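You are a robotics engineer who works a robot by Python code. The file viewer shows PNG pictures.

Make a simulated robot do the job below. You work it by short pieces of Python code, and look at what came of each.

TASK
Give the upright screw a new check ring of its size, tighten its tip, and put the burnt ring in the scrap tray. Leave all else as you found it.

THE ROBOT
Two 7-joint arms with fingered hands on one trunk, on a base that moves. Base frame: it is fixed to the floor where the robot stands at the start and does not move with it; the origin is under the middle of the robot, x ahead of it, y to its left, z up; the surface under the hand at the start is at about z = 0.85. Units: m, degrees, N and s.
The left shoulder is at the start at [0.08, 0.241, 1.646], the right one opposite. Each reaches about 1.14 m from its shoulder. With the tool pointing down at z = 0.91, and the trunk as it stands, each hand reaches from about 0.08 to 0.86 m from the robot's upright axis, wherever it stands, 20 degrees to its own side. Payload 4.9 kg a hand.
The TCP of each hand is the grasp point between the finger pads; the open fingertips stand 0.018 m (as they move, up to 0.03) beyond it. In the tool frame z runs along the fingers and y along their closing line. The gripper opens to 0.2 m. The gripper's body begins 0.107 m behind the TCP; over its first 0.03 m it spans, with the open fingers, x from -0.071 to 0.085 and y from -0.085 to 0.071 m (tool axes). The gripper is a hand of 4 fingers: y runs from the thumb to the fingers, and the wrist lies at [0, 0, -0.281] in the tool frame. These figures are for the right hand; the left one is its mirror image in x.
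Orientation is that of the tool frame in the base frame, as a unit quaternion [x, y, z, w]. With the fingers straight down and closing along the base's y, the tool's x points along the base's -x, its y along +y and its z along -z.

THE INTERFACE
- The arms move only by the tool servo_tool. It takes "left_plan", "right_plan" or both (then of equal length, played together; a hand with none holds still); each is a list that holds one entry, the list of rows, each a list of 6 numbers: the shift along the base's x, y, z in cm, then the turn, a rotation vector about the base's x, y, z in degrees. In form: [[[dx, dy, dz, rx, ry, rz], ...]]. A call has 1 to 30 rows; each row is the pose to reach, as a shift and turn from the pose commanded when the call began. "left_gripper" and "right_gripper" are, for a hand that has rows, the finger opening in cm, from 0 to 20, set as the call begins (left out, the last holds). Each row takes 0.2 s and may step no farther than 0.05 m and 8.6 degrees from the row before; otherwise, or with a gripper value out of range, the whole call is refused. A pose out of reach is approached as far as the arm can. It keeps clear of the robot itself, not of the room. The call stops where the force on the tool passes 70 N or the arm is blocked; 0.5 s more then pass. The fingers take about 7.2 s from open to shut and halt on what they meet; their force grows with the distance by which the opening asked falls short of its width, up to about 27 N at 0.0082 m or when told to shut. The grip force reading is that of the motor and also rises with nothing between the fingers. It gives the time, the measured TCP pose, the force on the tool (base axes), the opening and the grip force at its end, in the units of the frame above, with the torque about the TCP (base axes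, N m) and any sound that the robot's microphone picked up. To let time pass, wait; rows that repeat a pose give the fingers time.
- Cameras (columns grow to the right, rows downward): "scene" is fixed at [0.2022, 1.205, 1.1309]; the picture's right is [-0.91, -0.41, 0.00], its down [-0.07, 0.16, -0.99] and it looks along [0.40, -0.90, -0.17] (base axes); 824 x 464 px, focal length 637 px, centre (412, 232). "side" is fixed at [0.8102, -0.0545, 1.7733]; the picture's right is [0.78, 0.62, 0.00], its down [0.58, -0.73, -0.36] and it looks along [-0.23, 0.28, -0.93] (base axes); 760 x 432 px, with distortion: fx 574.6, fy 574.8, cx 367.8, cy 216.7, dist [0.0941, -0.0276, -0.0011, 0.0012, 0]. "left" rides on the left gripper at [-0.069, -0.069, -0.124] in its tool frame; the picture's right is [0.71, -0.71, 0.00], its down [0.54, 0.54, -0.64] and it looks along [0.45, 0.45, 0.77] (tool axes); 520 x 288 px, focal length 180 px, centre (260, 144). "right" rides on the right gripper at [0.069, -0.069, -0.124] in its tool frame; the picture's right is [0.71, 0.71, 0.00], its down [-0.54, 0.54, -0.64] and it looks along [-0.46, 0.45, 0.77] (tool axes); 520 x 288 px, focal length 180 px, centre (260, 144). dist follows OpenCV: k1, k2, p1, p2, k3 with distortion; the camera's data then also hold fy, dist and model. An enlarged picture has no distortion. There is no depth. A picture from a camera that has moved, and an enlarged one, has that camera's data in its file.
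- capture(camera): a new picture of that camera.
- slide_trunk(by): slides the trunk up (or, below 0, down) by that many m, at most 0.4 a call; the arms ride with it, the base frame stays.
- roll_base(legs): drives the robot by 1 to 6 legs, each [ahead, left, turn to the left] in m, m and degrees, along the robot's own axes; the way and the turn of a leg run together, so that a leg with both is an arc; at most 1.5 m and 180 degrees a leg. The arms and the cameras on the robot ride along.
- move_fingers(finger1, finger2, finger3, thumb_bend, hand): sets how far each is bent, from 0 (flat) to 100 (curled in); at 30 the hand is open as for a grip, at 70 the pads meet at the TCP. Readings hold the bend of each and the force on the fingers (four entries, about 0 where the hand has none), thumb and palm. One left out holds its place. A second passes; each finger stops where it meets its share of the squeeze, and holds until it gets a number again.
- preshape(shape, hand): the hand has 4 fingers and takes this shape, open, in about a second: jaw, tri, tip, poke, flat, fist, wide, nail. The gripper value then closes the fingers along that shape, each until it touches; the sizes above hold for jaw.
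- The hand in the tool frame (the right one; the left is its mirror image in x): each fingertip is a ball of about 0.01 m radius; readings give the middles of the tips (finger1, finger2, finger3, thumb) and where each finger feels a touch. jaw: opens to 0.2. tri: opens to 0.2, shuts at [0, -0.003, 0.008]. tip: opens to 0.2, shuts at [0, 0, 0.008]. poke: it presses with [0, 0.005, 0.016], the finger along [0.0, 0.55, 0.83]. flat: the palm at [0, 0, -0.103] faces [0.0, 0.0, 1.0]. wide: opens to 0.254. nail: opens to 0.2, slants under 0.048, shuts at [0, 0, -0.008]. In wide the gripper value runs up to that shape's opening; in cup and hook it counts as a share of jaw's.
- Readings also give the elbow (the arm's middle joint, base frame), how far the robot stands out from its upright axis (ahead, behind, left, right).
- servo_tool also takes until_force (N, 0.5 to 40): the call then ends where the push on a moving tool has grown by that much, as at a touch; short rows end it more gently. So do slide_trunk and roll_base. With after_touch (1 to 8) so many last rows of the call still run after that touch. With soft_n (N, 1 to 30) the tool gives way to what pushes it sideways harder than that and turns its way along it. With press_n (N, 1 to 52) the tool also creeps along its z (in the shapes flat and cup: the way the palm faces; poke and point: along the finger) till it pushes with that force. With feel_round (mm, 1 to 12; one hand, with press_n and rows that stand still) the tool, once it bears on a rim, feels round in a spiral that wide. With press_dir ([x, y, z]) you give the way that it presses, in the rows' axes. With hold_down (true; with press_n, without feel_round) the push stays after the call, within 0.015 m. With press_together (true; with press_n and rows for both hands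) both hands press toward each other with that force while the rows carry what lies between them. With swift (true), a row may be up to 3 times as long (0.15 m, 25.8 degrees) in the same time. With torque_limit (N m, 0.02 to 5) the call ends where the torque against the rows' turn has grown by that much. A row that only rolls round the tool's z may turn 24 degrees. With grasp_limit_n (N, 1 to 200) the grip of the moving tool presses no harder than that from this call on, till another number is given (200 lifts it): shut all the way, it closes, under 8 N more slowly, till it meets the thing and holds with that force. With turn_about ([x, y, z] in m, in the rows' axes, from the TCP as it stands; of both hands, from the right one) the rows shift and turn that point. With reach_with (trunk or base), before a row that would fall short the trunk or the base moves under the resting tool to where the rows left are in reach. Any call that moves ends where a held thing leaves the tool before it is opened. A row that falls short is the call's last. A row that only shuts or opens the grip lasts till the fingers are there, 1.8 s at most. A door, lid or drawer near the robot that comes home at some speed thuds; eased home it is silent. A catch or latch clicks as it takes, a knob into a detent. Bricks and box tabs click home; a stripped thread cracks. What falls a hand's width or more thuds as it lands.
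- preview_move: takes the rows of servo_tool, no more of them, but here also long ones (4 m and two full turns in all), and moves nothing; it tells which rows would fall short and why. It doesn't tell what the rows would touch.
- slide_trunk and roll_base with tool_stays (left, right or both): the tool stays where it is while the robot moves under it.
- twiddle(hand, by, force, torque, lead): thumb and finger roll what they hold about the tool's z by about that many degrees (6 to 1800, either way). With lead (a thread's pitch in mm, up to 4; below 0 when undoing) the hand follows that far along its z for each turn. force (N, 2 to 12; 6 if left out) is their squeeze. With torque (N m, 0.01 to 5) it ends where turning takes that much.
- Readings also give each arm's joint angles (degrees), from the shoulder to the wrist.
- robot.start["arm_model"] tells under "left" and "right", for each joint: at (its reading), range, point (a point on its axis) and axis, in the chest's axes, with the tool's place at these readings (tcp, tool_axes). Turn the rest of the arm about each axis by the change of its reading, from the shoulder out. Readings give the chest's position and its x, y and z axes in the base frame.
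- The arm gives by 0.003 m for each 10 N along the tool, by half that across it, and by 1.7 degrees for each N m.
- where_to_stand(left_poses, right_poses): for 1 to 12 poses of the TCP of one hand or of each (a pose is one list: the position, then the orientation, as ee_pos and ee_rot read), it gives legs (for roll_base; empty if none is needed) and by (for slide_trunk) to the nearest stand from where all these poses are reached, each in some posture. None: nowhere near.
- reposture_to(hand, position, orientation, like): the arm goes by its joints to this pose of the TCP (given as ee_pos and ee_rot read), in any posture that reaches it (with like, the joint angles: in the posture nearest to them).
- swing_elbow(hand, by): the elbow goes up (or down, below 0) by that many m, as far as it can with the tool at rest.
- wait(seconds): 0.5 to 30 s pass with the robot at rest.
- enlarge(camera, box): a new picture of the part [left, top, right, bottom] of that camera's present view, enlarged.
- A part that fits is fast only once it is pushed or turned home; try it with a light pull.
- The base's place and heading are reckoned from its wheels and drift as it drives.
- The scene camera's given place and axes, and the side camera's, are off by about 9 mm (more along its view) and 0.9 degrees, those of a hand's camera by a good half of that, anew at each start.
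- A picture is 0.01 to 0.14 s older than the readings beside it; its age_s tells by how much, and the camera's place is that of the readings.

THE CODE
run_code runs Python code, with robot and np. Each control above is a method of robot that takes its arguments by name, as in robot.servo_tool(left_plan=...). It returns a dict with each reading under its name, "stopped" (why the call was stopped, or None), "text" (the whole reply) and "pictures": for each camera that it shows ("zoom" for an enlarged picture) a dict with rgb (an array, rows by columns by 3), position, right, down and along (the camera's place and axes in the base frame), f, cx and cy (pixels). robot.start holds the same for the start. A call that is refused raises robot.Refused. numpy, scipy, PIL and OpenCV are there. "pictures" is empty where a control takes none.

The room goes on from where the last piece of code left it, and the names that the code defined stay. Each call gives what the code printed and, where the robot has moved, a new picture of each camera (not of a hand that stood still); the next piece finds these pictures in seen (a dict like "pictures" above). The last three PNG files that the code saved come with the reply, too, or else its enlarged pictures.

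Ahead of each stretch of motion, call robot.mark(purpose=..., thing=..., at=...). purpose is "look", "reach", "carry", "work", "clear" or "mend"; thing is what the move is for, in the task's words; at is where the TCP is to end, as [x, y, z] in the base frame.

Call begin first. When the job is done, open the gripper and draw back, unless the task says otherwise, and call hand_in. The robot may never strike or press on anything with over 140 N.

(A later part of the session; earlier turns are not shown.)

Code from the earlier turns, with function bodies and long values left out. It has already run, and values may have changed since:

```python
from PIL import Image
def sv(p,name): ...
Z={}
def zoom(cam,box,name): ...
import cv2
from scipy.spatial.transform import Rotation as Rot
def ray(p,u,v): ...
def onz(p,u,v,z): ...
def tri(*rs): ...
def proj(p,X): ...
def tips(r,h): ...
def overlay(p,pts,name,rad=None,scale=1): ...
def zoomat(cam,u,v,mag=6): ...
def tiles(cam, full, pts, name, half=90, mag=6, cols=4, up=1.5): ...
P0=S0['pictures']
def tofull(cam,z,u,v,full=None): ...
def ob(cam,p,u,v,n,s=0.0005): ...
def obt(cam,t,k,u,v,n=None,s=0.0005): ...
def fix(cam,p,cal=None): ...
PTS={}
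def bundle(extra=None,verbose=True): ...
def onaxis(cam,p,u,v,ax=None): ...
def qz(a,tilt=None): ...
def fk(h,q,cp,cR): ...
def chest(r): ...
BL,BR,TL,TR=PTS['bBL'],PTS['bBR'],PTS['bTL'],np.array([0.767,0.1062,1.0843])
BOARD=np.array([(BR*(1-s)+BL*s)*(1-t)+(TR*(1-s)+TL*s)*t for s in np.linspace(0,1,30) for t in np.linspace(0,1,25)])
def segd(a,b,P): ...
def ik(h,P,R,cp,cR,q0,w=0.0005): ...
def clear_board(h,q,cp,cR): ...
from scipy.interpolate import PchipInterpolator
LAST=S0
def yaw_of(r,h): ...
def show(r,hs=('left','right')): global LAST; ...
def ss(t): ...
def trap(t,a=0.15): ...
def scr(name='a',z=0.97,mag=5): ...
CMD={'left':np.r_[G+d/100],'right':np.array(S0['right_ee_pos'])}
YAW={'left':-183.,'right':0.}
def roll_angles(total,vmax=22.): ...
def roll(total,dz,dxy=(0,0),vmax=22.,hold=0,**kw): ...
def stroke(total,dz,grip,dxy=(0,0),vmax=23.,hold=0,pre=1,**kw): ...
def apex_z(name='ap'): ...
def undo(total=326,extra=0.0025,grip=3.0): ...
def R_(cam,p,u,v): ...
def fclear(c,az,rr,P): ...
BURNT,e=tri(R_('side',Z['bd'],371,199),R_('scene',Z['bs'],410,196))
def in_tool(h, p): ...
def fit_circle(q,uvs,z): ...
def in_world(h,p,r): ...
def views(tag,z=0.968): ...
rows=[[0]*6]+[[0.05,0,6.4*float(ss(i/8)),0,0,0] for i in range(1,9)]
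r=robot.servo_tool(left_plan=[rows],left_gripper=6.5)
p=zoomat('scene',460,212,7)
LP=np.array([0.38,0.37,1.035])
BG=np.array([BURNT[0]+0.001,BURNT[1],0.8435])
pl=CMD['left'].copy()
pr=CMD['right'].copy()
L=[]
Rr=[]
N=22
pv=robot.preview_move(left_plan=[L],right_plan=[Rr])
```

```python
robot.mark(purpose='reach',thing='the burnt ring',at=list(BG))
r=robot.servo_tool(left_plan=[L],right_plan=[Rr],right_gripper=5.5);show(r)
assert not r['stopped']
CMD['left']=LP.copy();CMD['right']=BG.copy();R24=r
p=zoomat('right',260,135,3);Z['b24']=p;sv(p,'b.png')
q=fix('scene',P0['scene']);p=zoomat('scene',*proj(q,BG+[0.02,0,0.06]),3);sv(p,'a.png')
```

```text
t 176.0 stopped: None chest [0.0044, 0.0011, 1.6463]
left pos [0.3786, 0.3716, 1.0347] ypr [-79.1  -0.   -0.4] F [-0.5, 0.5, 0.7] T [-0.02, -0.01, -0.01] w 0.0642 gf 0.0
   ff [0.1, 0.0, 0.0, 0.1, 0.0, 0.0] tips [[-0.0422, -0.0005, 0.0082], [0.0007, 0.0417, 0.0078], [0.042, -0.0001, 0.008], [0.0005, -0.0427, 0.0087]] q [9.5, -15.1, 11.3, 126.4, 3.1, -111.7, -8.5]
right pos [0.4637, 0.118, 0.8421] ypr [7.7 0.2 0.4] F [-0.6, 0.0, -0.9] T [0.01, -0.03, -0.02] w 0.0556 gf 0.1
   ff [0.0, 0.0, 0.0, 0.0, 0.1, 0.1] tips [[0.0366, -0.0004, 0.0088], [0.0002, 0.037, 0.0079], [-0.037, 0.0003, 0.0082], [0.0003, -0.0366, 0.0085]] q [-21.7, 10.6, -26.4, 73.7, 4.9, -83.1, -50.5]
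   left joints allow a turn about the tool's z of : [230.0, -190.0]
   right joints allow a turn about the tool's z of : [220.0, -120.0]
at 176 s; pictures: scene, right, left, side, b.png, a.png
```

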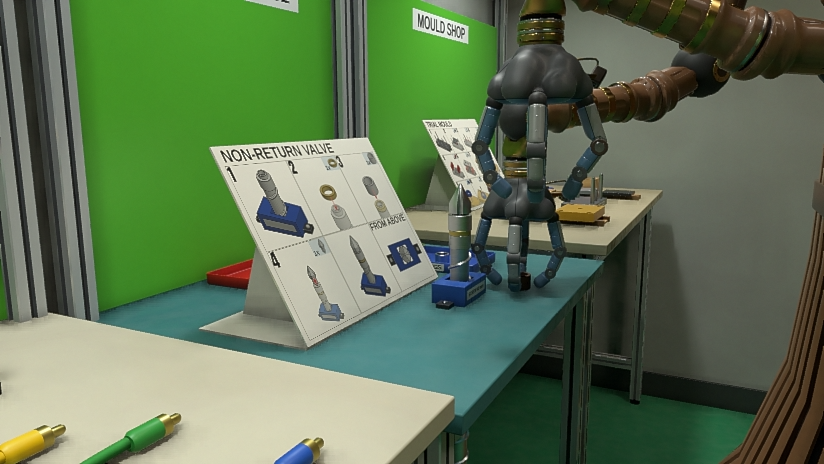

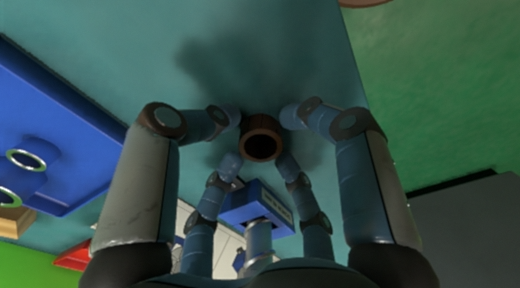

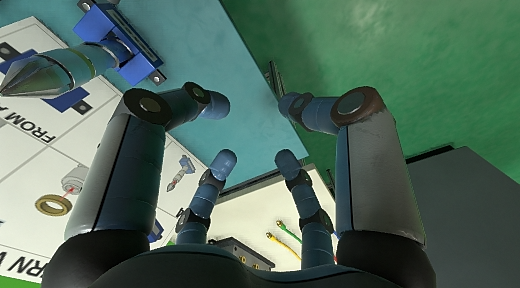

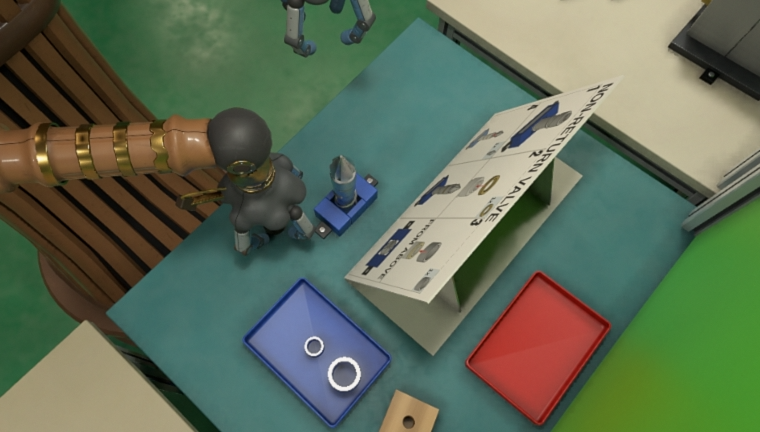

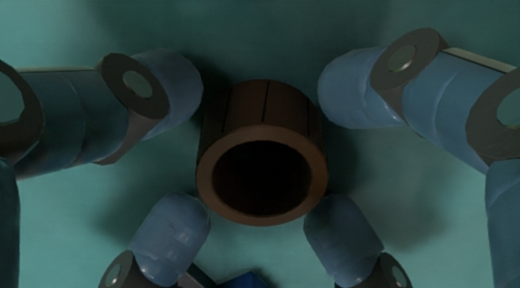

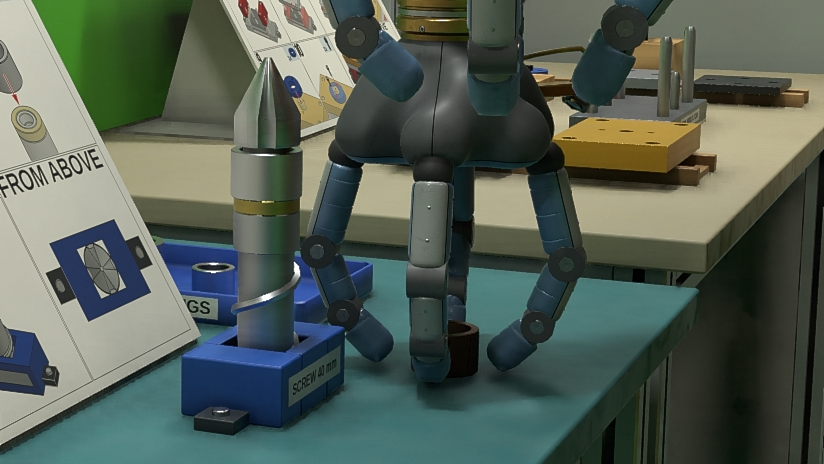

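```python
d=np.array([-0.001,-0.0022,0.0005])
r=robot.servo_tool(right_plan=[[list(d*s*100)+[0,0,0] for s in(0.7,1,1,1,1,1)]],right_gripper=3.2);show(r,['right']);CMD['right']+=d
GB2=r;ff=r['right_finger forces']
assert min(ff[0],ff[1],ff[2],ff[4])>5
SCRAP=np.array([0.91,0.175,0.847])
robot.mark(purpose='carry',thing='the burnt ring',at=list(SCRAP))
pr=CMD['right'].copy();goal=np.array([0.66,-0.045,0.935]);N=18;dy=42-YAW['right']
rows=[list((goal-pr)*[float(ss((i-4)/14)),float(ss((i-2)/13)),float(ss(i/9))]*100)+[0,0,dy*float(ss((i-6)/12))] for i in range(1,N+1)]
r=robot.servo_tool(right_plan=[rows]);show(r,['right'])
if not r['stopped']: CMD['right']=goal.copy();YAW['right']=42.
q4=list(qz(42).as_quat())
w=robot.where_to_stand(right_poses=[list(SCRAP)+q4,[0.91,0.175,0.93]+q4,[0.88,0.0,0.93]+q4]);print(w['text'])
```

```text
t 177.3 stopped: None chest [0.0045, 0.0012, 1.6463]
right pos [0.4631, 0.1159, 0.8428] ypr [7.7 0.1 0.4] F [-0.1, 0.8, -0.4] T [-0.02, 0.01, -0.02] w 0.0428 gf 27.1
   ff [21.6, 22.0, 21.6, 0.0, 21.4, 0.0] tips [[0.0244, -0.0001, 0.0057], [-0.0008, 0.0254, 0.0057], [-0.0259, -0.0004, 0.0063], [-0.0005, -0.0267, 0.0062]] q [-21.5, 10.3, -26.3, 74.2, 4.7, -83.3, -50.7]
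   left_mean force : [0.22, -0.15, -0.4]
   right_mean force : [-0.12, -0.22, 0.16]
   right_touch : [[0.02, -0.0002, 0.0067], [-0.0017, 0.0183, 0.0041], [-0.0207, -0.0001, 0.0059], [-0.0008, -0.021, 0.0061]]
   right joints allow a turn about the tool's z of : [220.0, -120.0]
t 181.4 stopped: None chest [0.0055, 0.0014, 1.6467]
right pos [0.6594, -0.0407, 0.933] ypr [41.8 -0.1  0.2] F [-0.2, 0.0, -1.7] T [-0.01, -0.03, 0.0] w 0.0423 gf 26.9
   ff [22.4, 23.2, 21.2, 0.1, 22.4, 0.1] tips [[0.0244, -0.0001, 0.0057], [0.0001, 0.0245, 0.0055], [-0.0262, -0.0001, 0.0053], [-0.0001, -0.0262, 0.006]] q [-4.8, 21.4, -20.7, 71.7, 7.6, -91.6, -107.3]
   right_touch : [[0.019, -0.0001, 0.0061], [-0.0005, 0.0192, 0.0057], [-0.0205, 0.0, 0.006], [0.0003, -0.0201, 0.006]]
   right joints allow a turn about the tool's z of : [290.0, -70.0]
legs: [[0.15, 0.15, 0.0], [0.0, 0.0, 15.0]]
by: -0.3
at 181 s; pictures: scene, right, side
```

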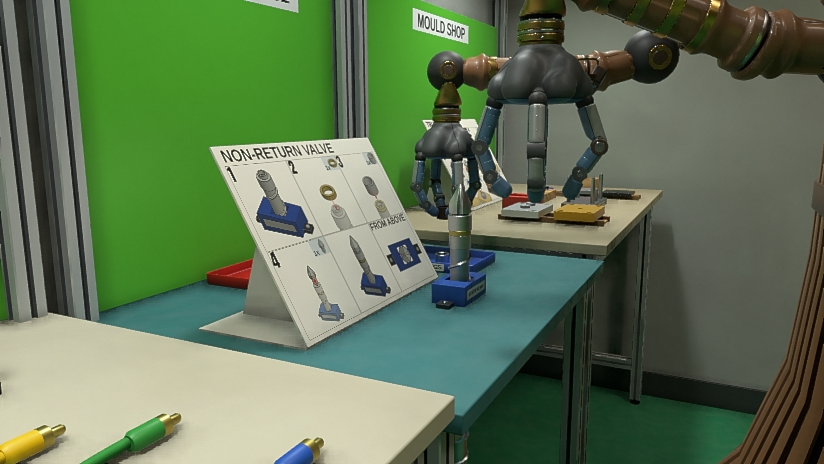

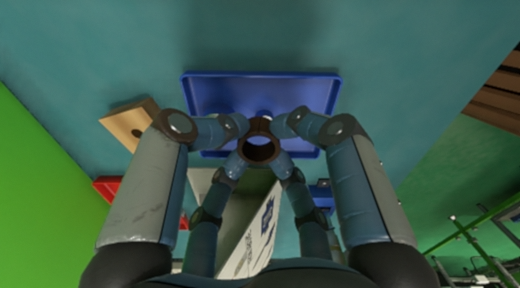

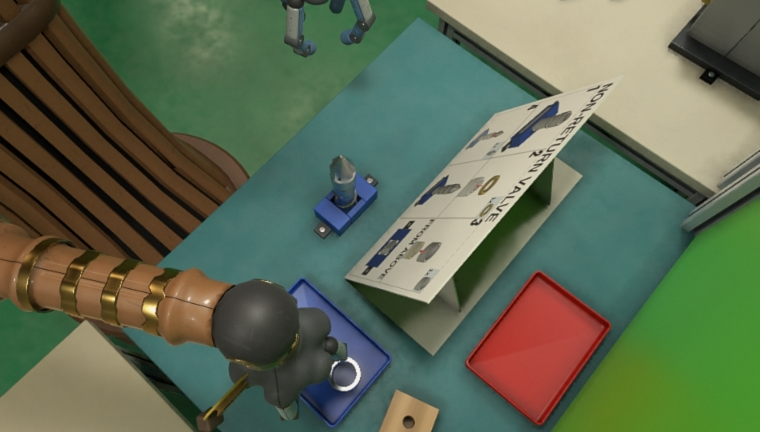

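```python
v=Rot.from_euler('z',-7.5,degrees=True).apply([0.13,0.07,0])
robot.mark(purpose='carry',thing='the burnt ring',at=list(SCRAP))
r=robot.roll_base(legs=[[0.04,0.15,0],[float(v[0]),float(v[1]),15]],tool_stays='right');show(r);print(r['robot x, y, heading'])
R25=r;T25=tips(r,'right')
q=fix('scene',P0['scene']);p=zoomat('scene',*proj(q,np.array(r['right_ee_pos'])),4);Z['a25']=p;overlay(fix('scene',p),T25,'a',0.01)
full=robot.capture(camera='right')['pictures']['right'];Z['f25']=full
overlay(fix('right',full),[PTS[k] for k in('hole','footR','bBR','boltR')]+[TR],'b',scale=2)
```

```text
t 188.6 stopped: None chest [0.1763, 0.2332, 1.6465]
left pos [0.4421, 0.6895, 1.0349] ypr [-64.1  -0.   -0.5] F [-0.2, 0.2, 0.1] T [0.02, 0.0, -0.01] w 0.0642 gf 0.0
   ff [0.0, 0.0, 0.0, 0.1, 0.1, 0.1] tips [[-0.0422, -0.0005, 0.0082], [0.0007, 0.0417, 0.0078], [0.042, -0.0001, 0.008], [0.0005, -0.0427, 0.0087]] q [9.5, -15.0, 11.3, 126.3, 3.1, -111.8, -8.5]
right pos [0.663, -0.0372, 0.9338] ypr [41.5  0.2  0.6] F [0.3, -1.1, -1.8] T [0.04, 0.0, -0.01] w 0.0423 gf 26.8
   ff [21.1, 23.5, 21.5, 0.1, 22.4, 0.0] tips [[0.0252, 0.0005, 0.0062], [-0.0014, 0.025, 0.0058], [-0.0262, -0.0001, 0.0053], [-0.0001, -0.0262, 0.006]] q [24.2, -12.8, 0.6, 110.5, 0.3, -98.1, -141.2]
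   right_touch : [[0.0192, 0.0012, 0.0059], [-0.0003, 0.0194, 0.0051], [-0.0199, -0.0007, 0.0062], [0.0002, -0.0198, 0.0054]]
[0.1747, 0.236, 15.1]
at 189 s; pictures: scene, right, left, side, a.png, b.png
```

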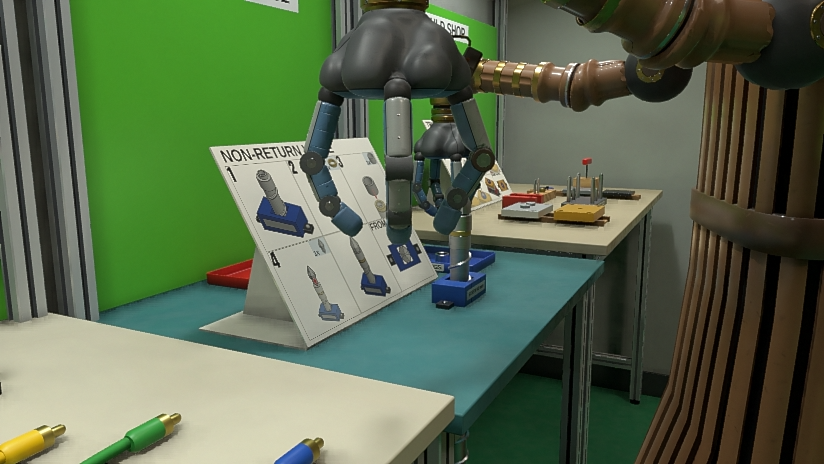

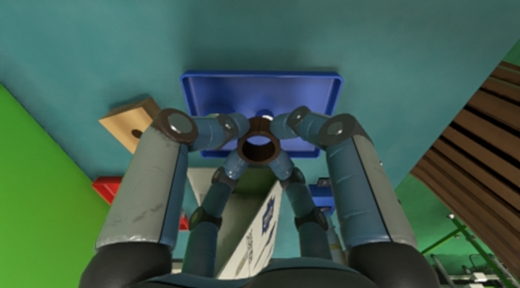

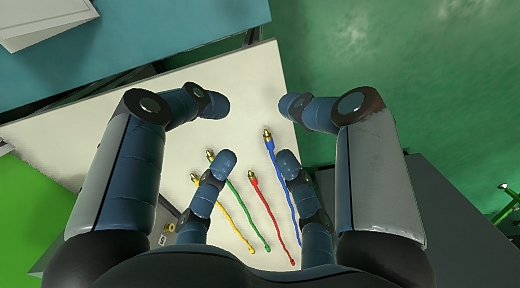

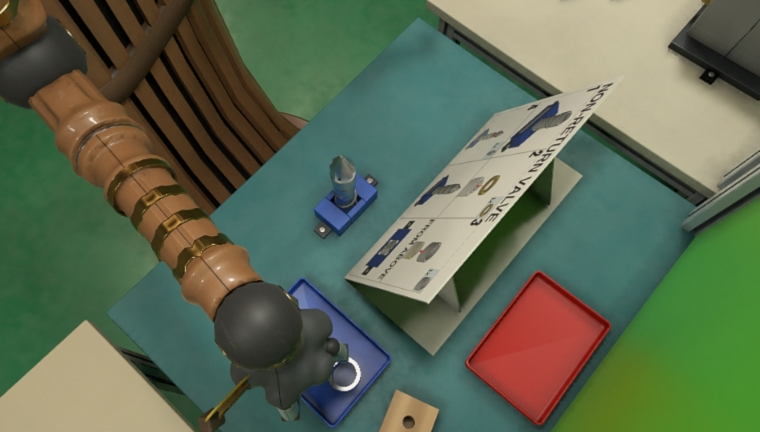

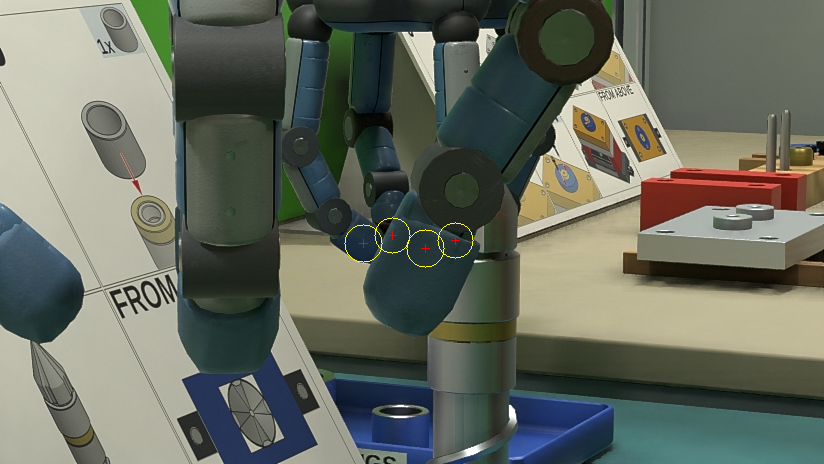

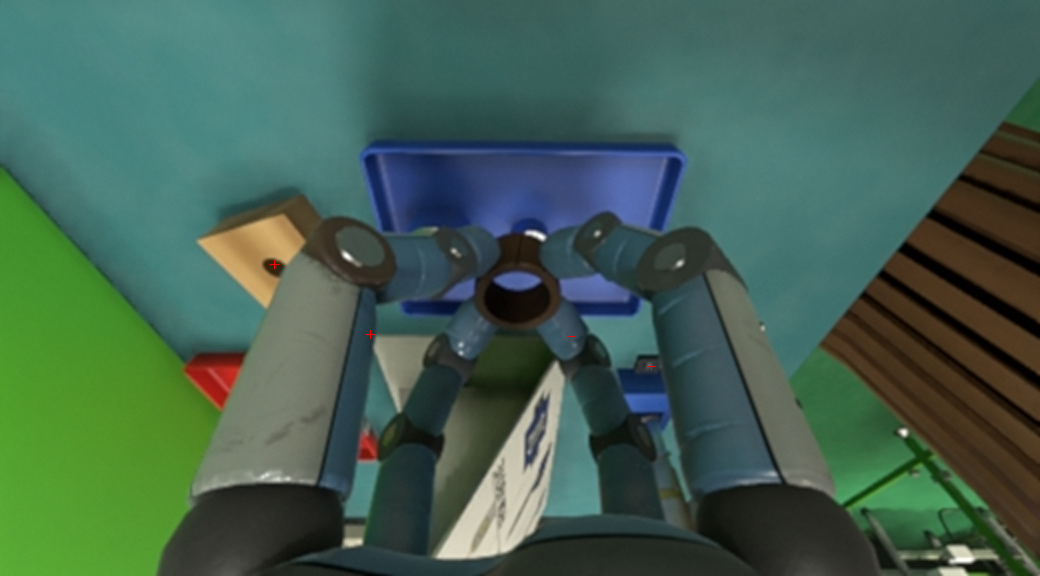

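```python
from scipy.interpolate import CubicSpline
def smooth_path(way,N,a=0.25):
    way=np.array(way);s=np.r_[0,np.cumsum(np.linalg.norm(np.diff(way,axis=0),axis=1))]
    f=PchipInterpolator(s,way);return f(s[-1]*trap(np.arange(1,N+1)/N,a))
pr=np.array(LAST['right_ee_pos']);CMD['right']=pr.copy()
path=smooth_path([pr,[0.78,-0.025,0.934],[0.87,0.02,0.93],[0.905,0.09,0.922],[0.911,0.155,0.905],[0.912,0.176,0.878],[0.912,0.178,0.853]],24)
rows=[list((P-pr)*100)+[0,0,0] for P in path]
pv=robot.preview_move(right_plan=[rows]);print(pv['text'][:300])
cp,cR=chest(LAST);q=np.array(LAST['right_joint angles'],float)
for P in path[3::2]:
    q,e=ik('right',P,qz(42),cp,cR,q)
    pts,_=fk('right',q,cp,cR);S,E,W=pts[1],pts[3],pts[5];u=(W-S)/np.linalg.norm(W-S);C=S+u*((E-S)@u)
    worst=9
    for ang in range(-60,61,10):
        E2=C+Rot.from_rotvec(u*np.radians(ang)).apply(E-C);d_,t_=segd(E2,W,BOARD);worst=min(worst,(d_-(0.055-0.015*t_)).min())
    print(P,round(e,3),clear_board('right',q,cp,cR)[0],'worst forearm',round(worst,3),'wall',round(1.008+0.05*P[1]-P[0]-0.075,3))
```

```text
every row is in reach
right fingertips at the last pose, as now bent (base frame): [[0.892, 0.163, 0.847], [0.896, 0.198, 0.847], [0.931, 0.196, 0.847], [0.929, 0.159, 0.847]]
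[ 0.6955 -0.0361  0.9339] 0.0 [0.171 0.119 0.061] worst forearm 0.161 wall 0.236
[ 0.7348 -0.0322  0.934 ] 0.0 [0.158 0.103 0.055] worst forearm 0.144 wall 0.197
[ 0.7801 -0.025   0.934 ] 0.0 [0.147 0.093 0.047] worst forearm 0.129 wall 0.152
[ 0.8264 -0.0094  0.9329] 0.0 [0.133 0.091 0.045] worst forearm 0.115 wall 0.106
[0.866  0.0161 0.9304] 0.0 [0.118 0.094 0.05 ] worst forearm 0.104 wall 0.068
[0.8925 0.0531 0.9267] 0.0 [0.103 0.096 0.052] worst forearm 0.094 wall 0.043
[0.9062 0.0987 0.9206] 0.0 [0.091 0.099 0.056] worst forearm 0.086 wall 0.032
[0.9105 0.1458 0.9092] 0.0 [0.083 0.101 0.06 ] worst forearm 0.08 wall 0.03
[0.912  0.1742 0.8838] 0.0 [0.069 0.101 0.068] worst forearm 0.065 wall 0.03
[0.912  0.1778 0.8613] 0.0 [0.056 0.101 0.079] worst forearm 0.052 wall 0.03
[0.912 0.178 0.853] 0.0 [0.051 0.101 0.083] worst forearm 0.047 wall 0.03
at 189 s; pictures: scene, side
```

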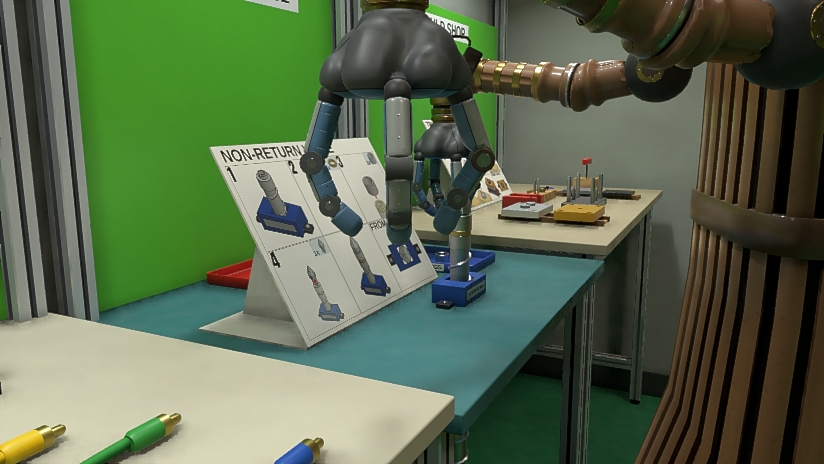

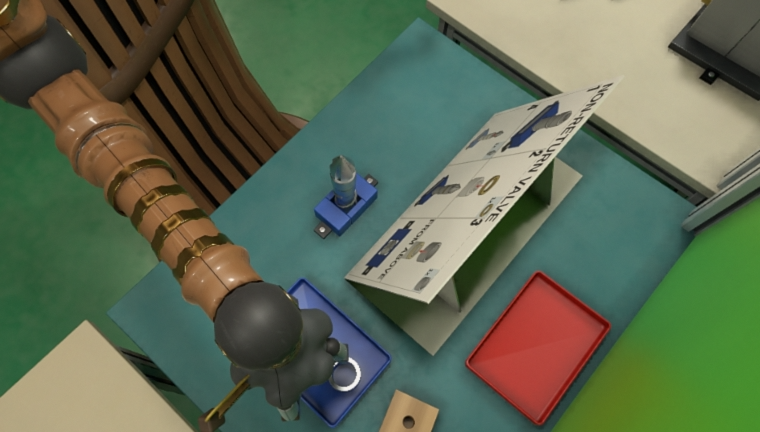

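```python
robot.mark(purpose='carry',thing='the burnt ring',at=[0.912,0.178,0.8465])
r=robot.servo_tool(right_plan=[rows]);show(r,['right'])
if not r['stopped']:
    r=robot.servo_tool(right_plan=[[[0,0,-0.15*i,0,0,0] for i in range(1,10)]],until_force=2.5);show(r,['right'])
p=zoomat('right',260,135,2);sv(p,'b.png')
q=fix('side',P0['side']);p=zoomat('side',520,330,2.2);sv(p,'c.png')
```

```text
t 193.8 stopped: None chest [0.1765, 0.2343, 1.6468]
right pos [0.9121, 0.1777, 0.852] ypr [41.5  0.2  0.6] F [0.4, -0.2, -0.9] T [-0.02, -0.01, 0.0] w 0.0423 gf 26.8
   ff [21.1, 23.5, 21.5, 0.0, 22.4, 0.1] tips [[0.0252, 0.0005, 0.0062], [-0.0014, 0.025, 0.0058], [-0.0262, -0.0001, 0.0053], [-0.0001, -0.0262, 0.006]] q [5.1, 24.4, -7.9, 54.5, 3.7, -78.9, -115.2]
   right_touch : [[0.0188, 0.0012, 0.0055], [-0.0009, 0.0196, 0.0061], [-0.0199, 0.0003, 0.0061], [-0.0002, -0.0201, 0.0056]]
   right joints allow a turn about the tool's z of : [300.0, -60.0]
t 195.6 stopped: stopped in row 7 (right hand): the force on the tool changed by as much as was asked; the commanded pose now lies on the row's line, as far along as the tool got chest [0.1765, 0.2343, 1.6468]
right pos [0.9129, 0.1775, 0.8466] ypr [41.5  0.1  0.4] F [0.3, -0.3, -0.2] T [-0.04, 0.02, -0.01] w 0.042 gf 26.5
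   ff [22.0, 23.9, 21.5, 0.0, 22.1, 0.0] tips [[0.0261, 0.0012, 0.0057], [0.0002, 0.0244, 0.0057], [-0.0263, 0.0015, 0.0055], [-0.0001, -0.0262, 0.006]] q [5.0, 24.8, -7.9, 53.1, 3.7, -78.0, -115.1]
   right_touch : [[0.0184, 0.0011, 0.0059], [-0.0003, 0.0189, 0.0058], [-0.0186, 0.0013, 0.006], [0.0001, -0.0197, 0.0066]]
   right joints allow a turn about the tool's z of : [300.0, -60.0]
   stopped in row 7 (right hand) : the force on the tool changed by as much as was asked; the commanded pose now lies on the row's line, as far along as the tool got
at 196 s; pictures: scene, right, side, b.png, c.png
```

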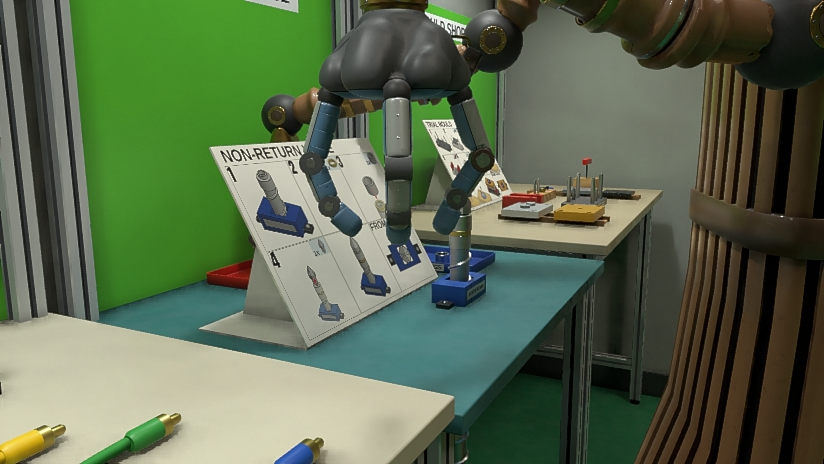

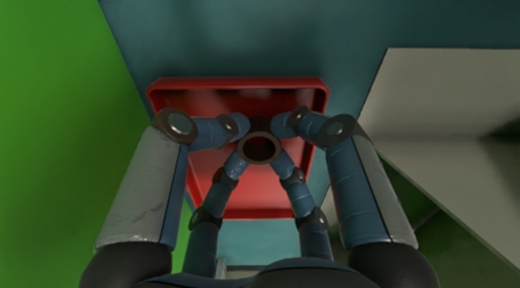

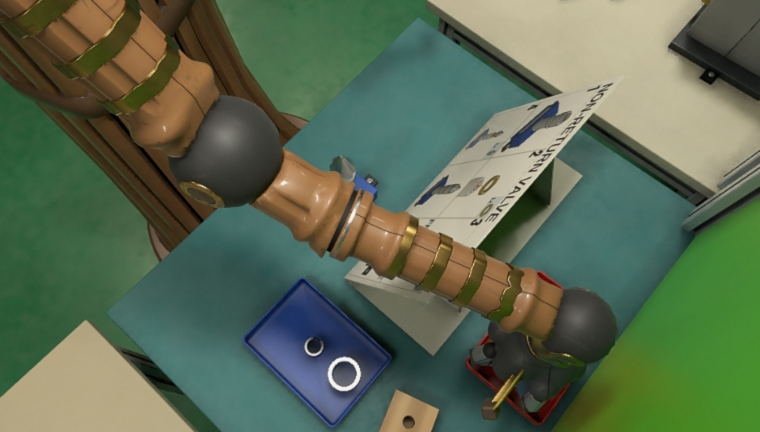

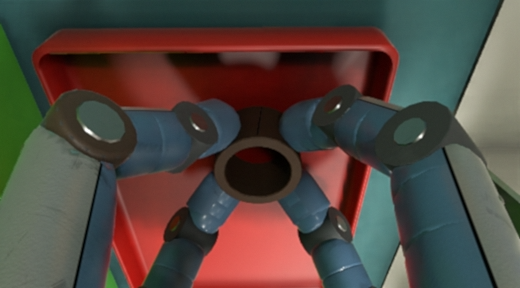

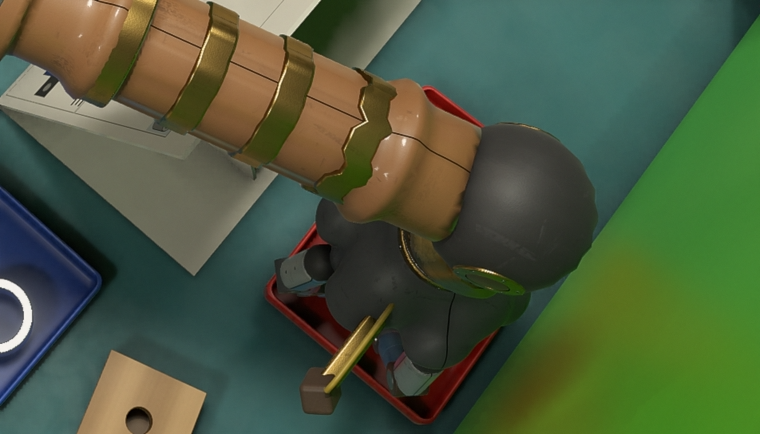

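```python
pr=np.array(LAST['right_ee_pos']);END=[0.62,-0.08,1.02]
path=smooth_path([pr,pr+[0,0,0.02],pr+[0,-0.002,0.045],[0.911,0.155,0.925],[0.905,0.09,0.95],[0.87,0.01,0.97],[0.78,-0.05,0.99],END],25,a=0.3)
rows=[[0]*6]+[list((P-pr)*100)+[0,0,0] for P in path]
cp,cR=chest(LAST);q=np.array(LAST['right_joint angles'],float);cl=[]
for P in path:
    q,e=ik('right',P,qz(42),cp,cR,q);cl.append(clear_board('right',q,cp,cR)[0].min())
print(min(cl));assert min(cl)>0.035
pv=robot.preview_move(right_plan=[rows]);assert 'every row is in reach' in pv['text'],pv['text']
robot.mark(purpose='clear',thing='the burnt ring',at=END)
r=robot.servo_tool(right_plan=[rows],right_gripper=5.5);show(r)
now=robot.capture(camera='side')['pictures']['side']
Image.fromarray(np.vstack([P0['side']['rgb'],now['rgb']])).save('a.png')
p=zoomat('side',343,190,5);sv(p,'b.png')
p=zoomat('side',535,350,2.6);sv(p,'c.png')
```

```text
0.049
t 202.0 stopped: None chest [0.1742, 0.2343, 1.6462]
left pos [0.4425, 0.6894, 1.0348] ypr [-64.1  -0.   -0.5] F [0.4, -0.1, -0.9] T [0.01, 0.0, -0.01] w 0.0642 gf 0.0
   ff [0.0, 0.1, 0.0, 0.0, 0.0, 0.0] tips [[-0.0422, -0.0005, 0.0082], [0.0007, 0.0417, 0.0078], [0.042, -0.0001, 0.008], [0.0005, -0.0427, 0.0087]] q [9.5, -14.9, 11.3, 126.2, 3.1, -111.8, -8.5]
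right pos [0.6186, -0.0796, 1.0211] ypr [41.5  0.2  0.6] F [-0.9, -0.1, 0.3] T [0.0, -0.02, 0.05] w 0.056 gf 0.0
   ff [0.1, 0.1, 0.0, 0.0, 0.0, 0.1] tips [[0.0374, 0.0002, 0.0074], [-0.0004, 0.0365, 0.0083], [-0.0375, 0.0012, 0.0082], [0.0004, -0.0372, 0.0078]] q [27.7, -15.4, 4.5, 124.8, 1.4, -109.9, -148.1]
   right joints allow a turn about the tool's z of : [350.0, -30.0]
at 202 s; pictures: scene, right, side, a.png, b.png, c.png
```

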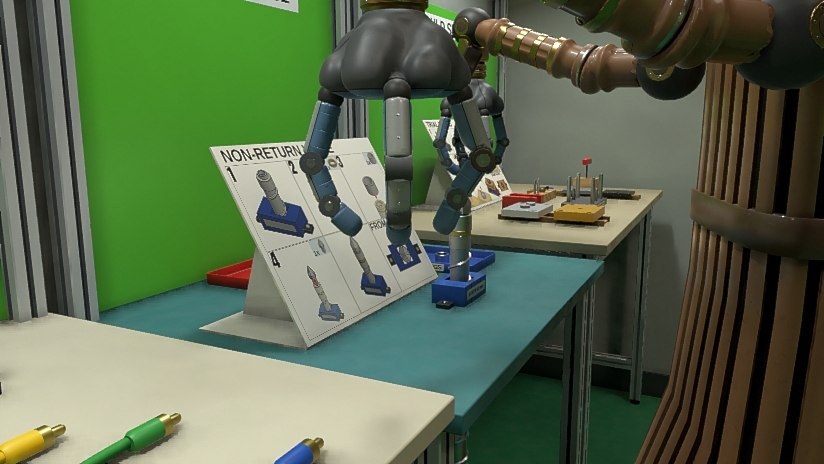

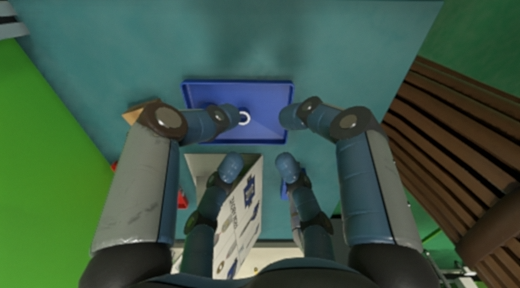

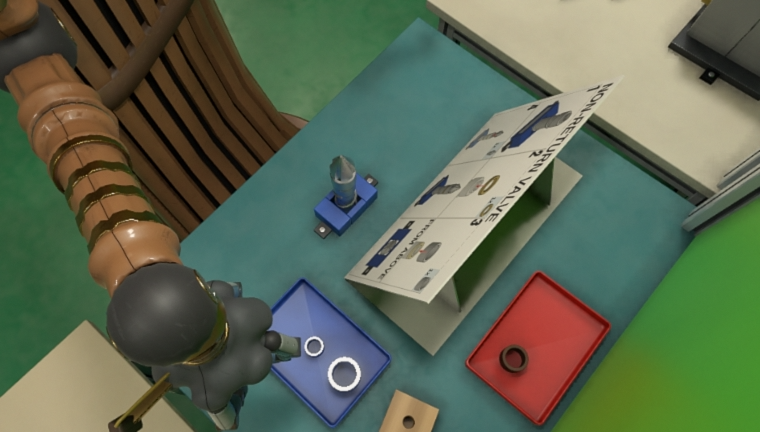

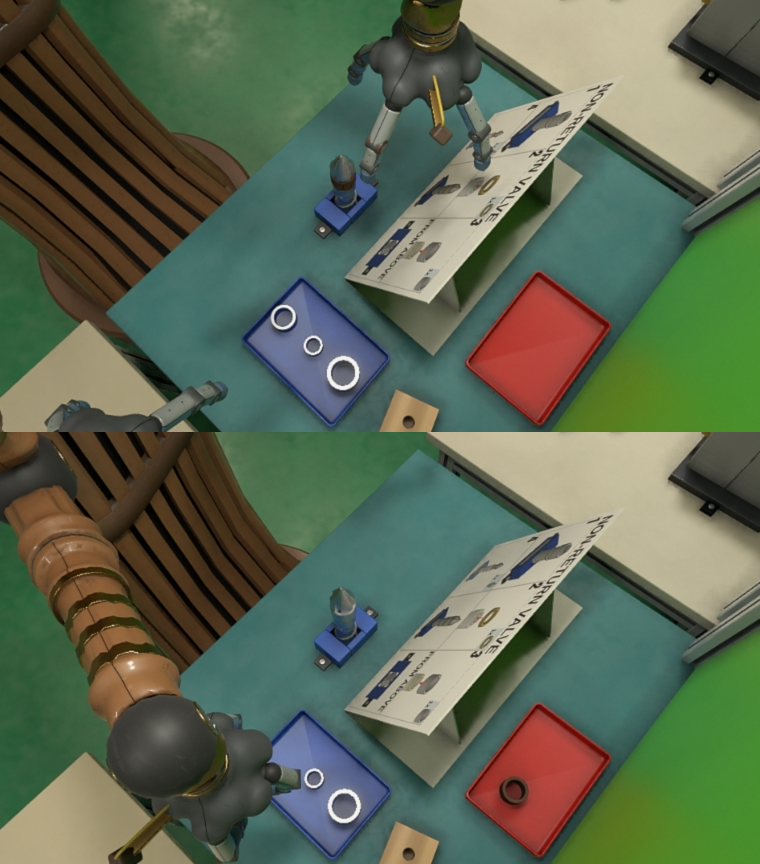

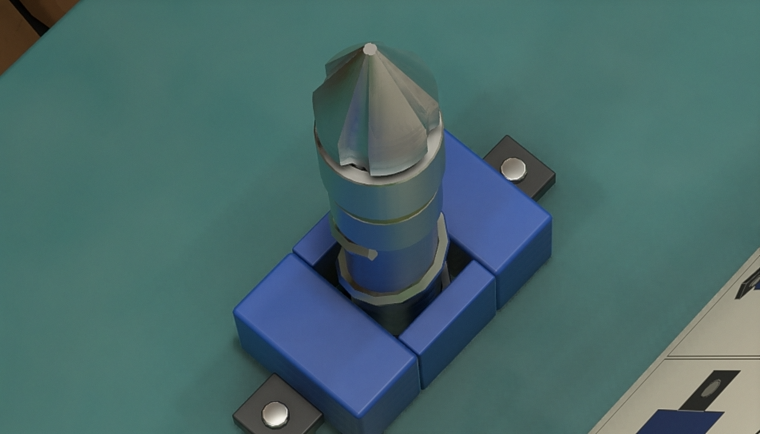

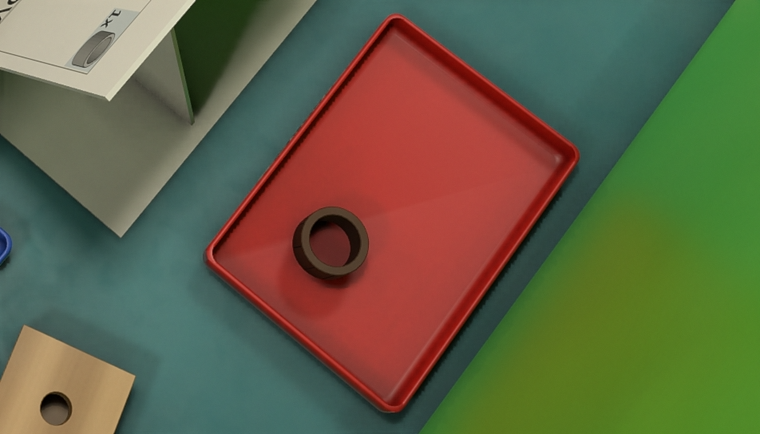

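Request:
hand_in()

```text
Handed in.
```

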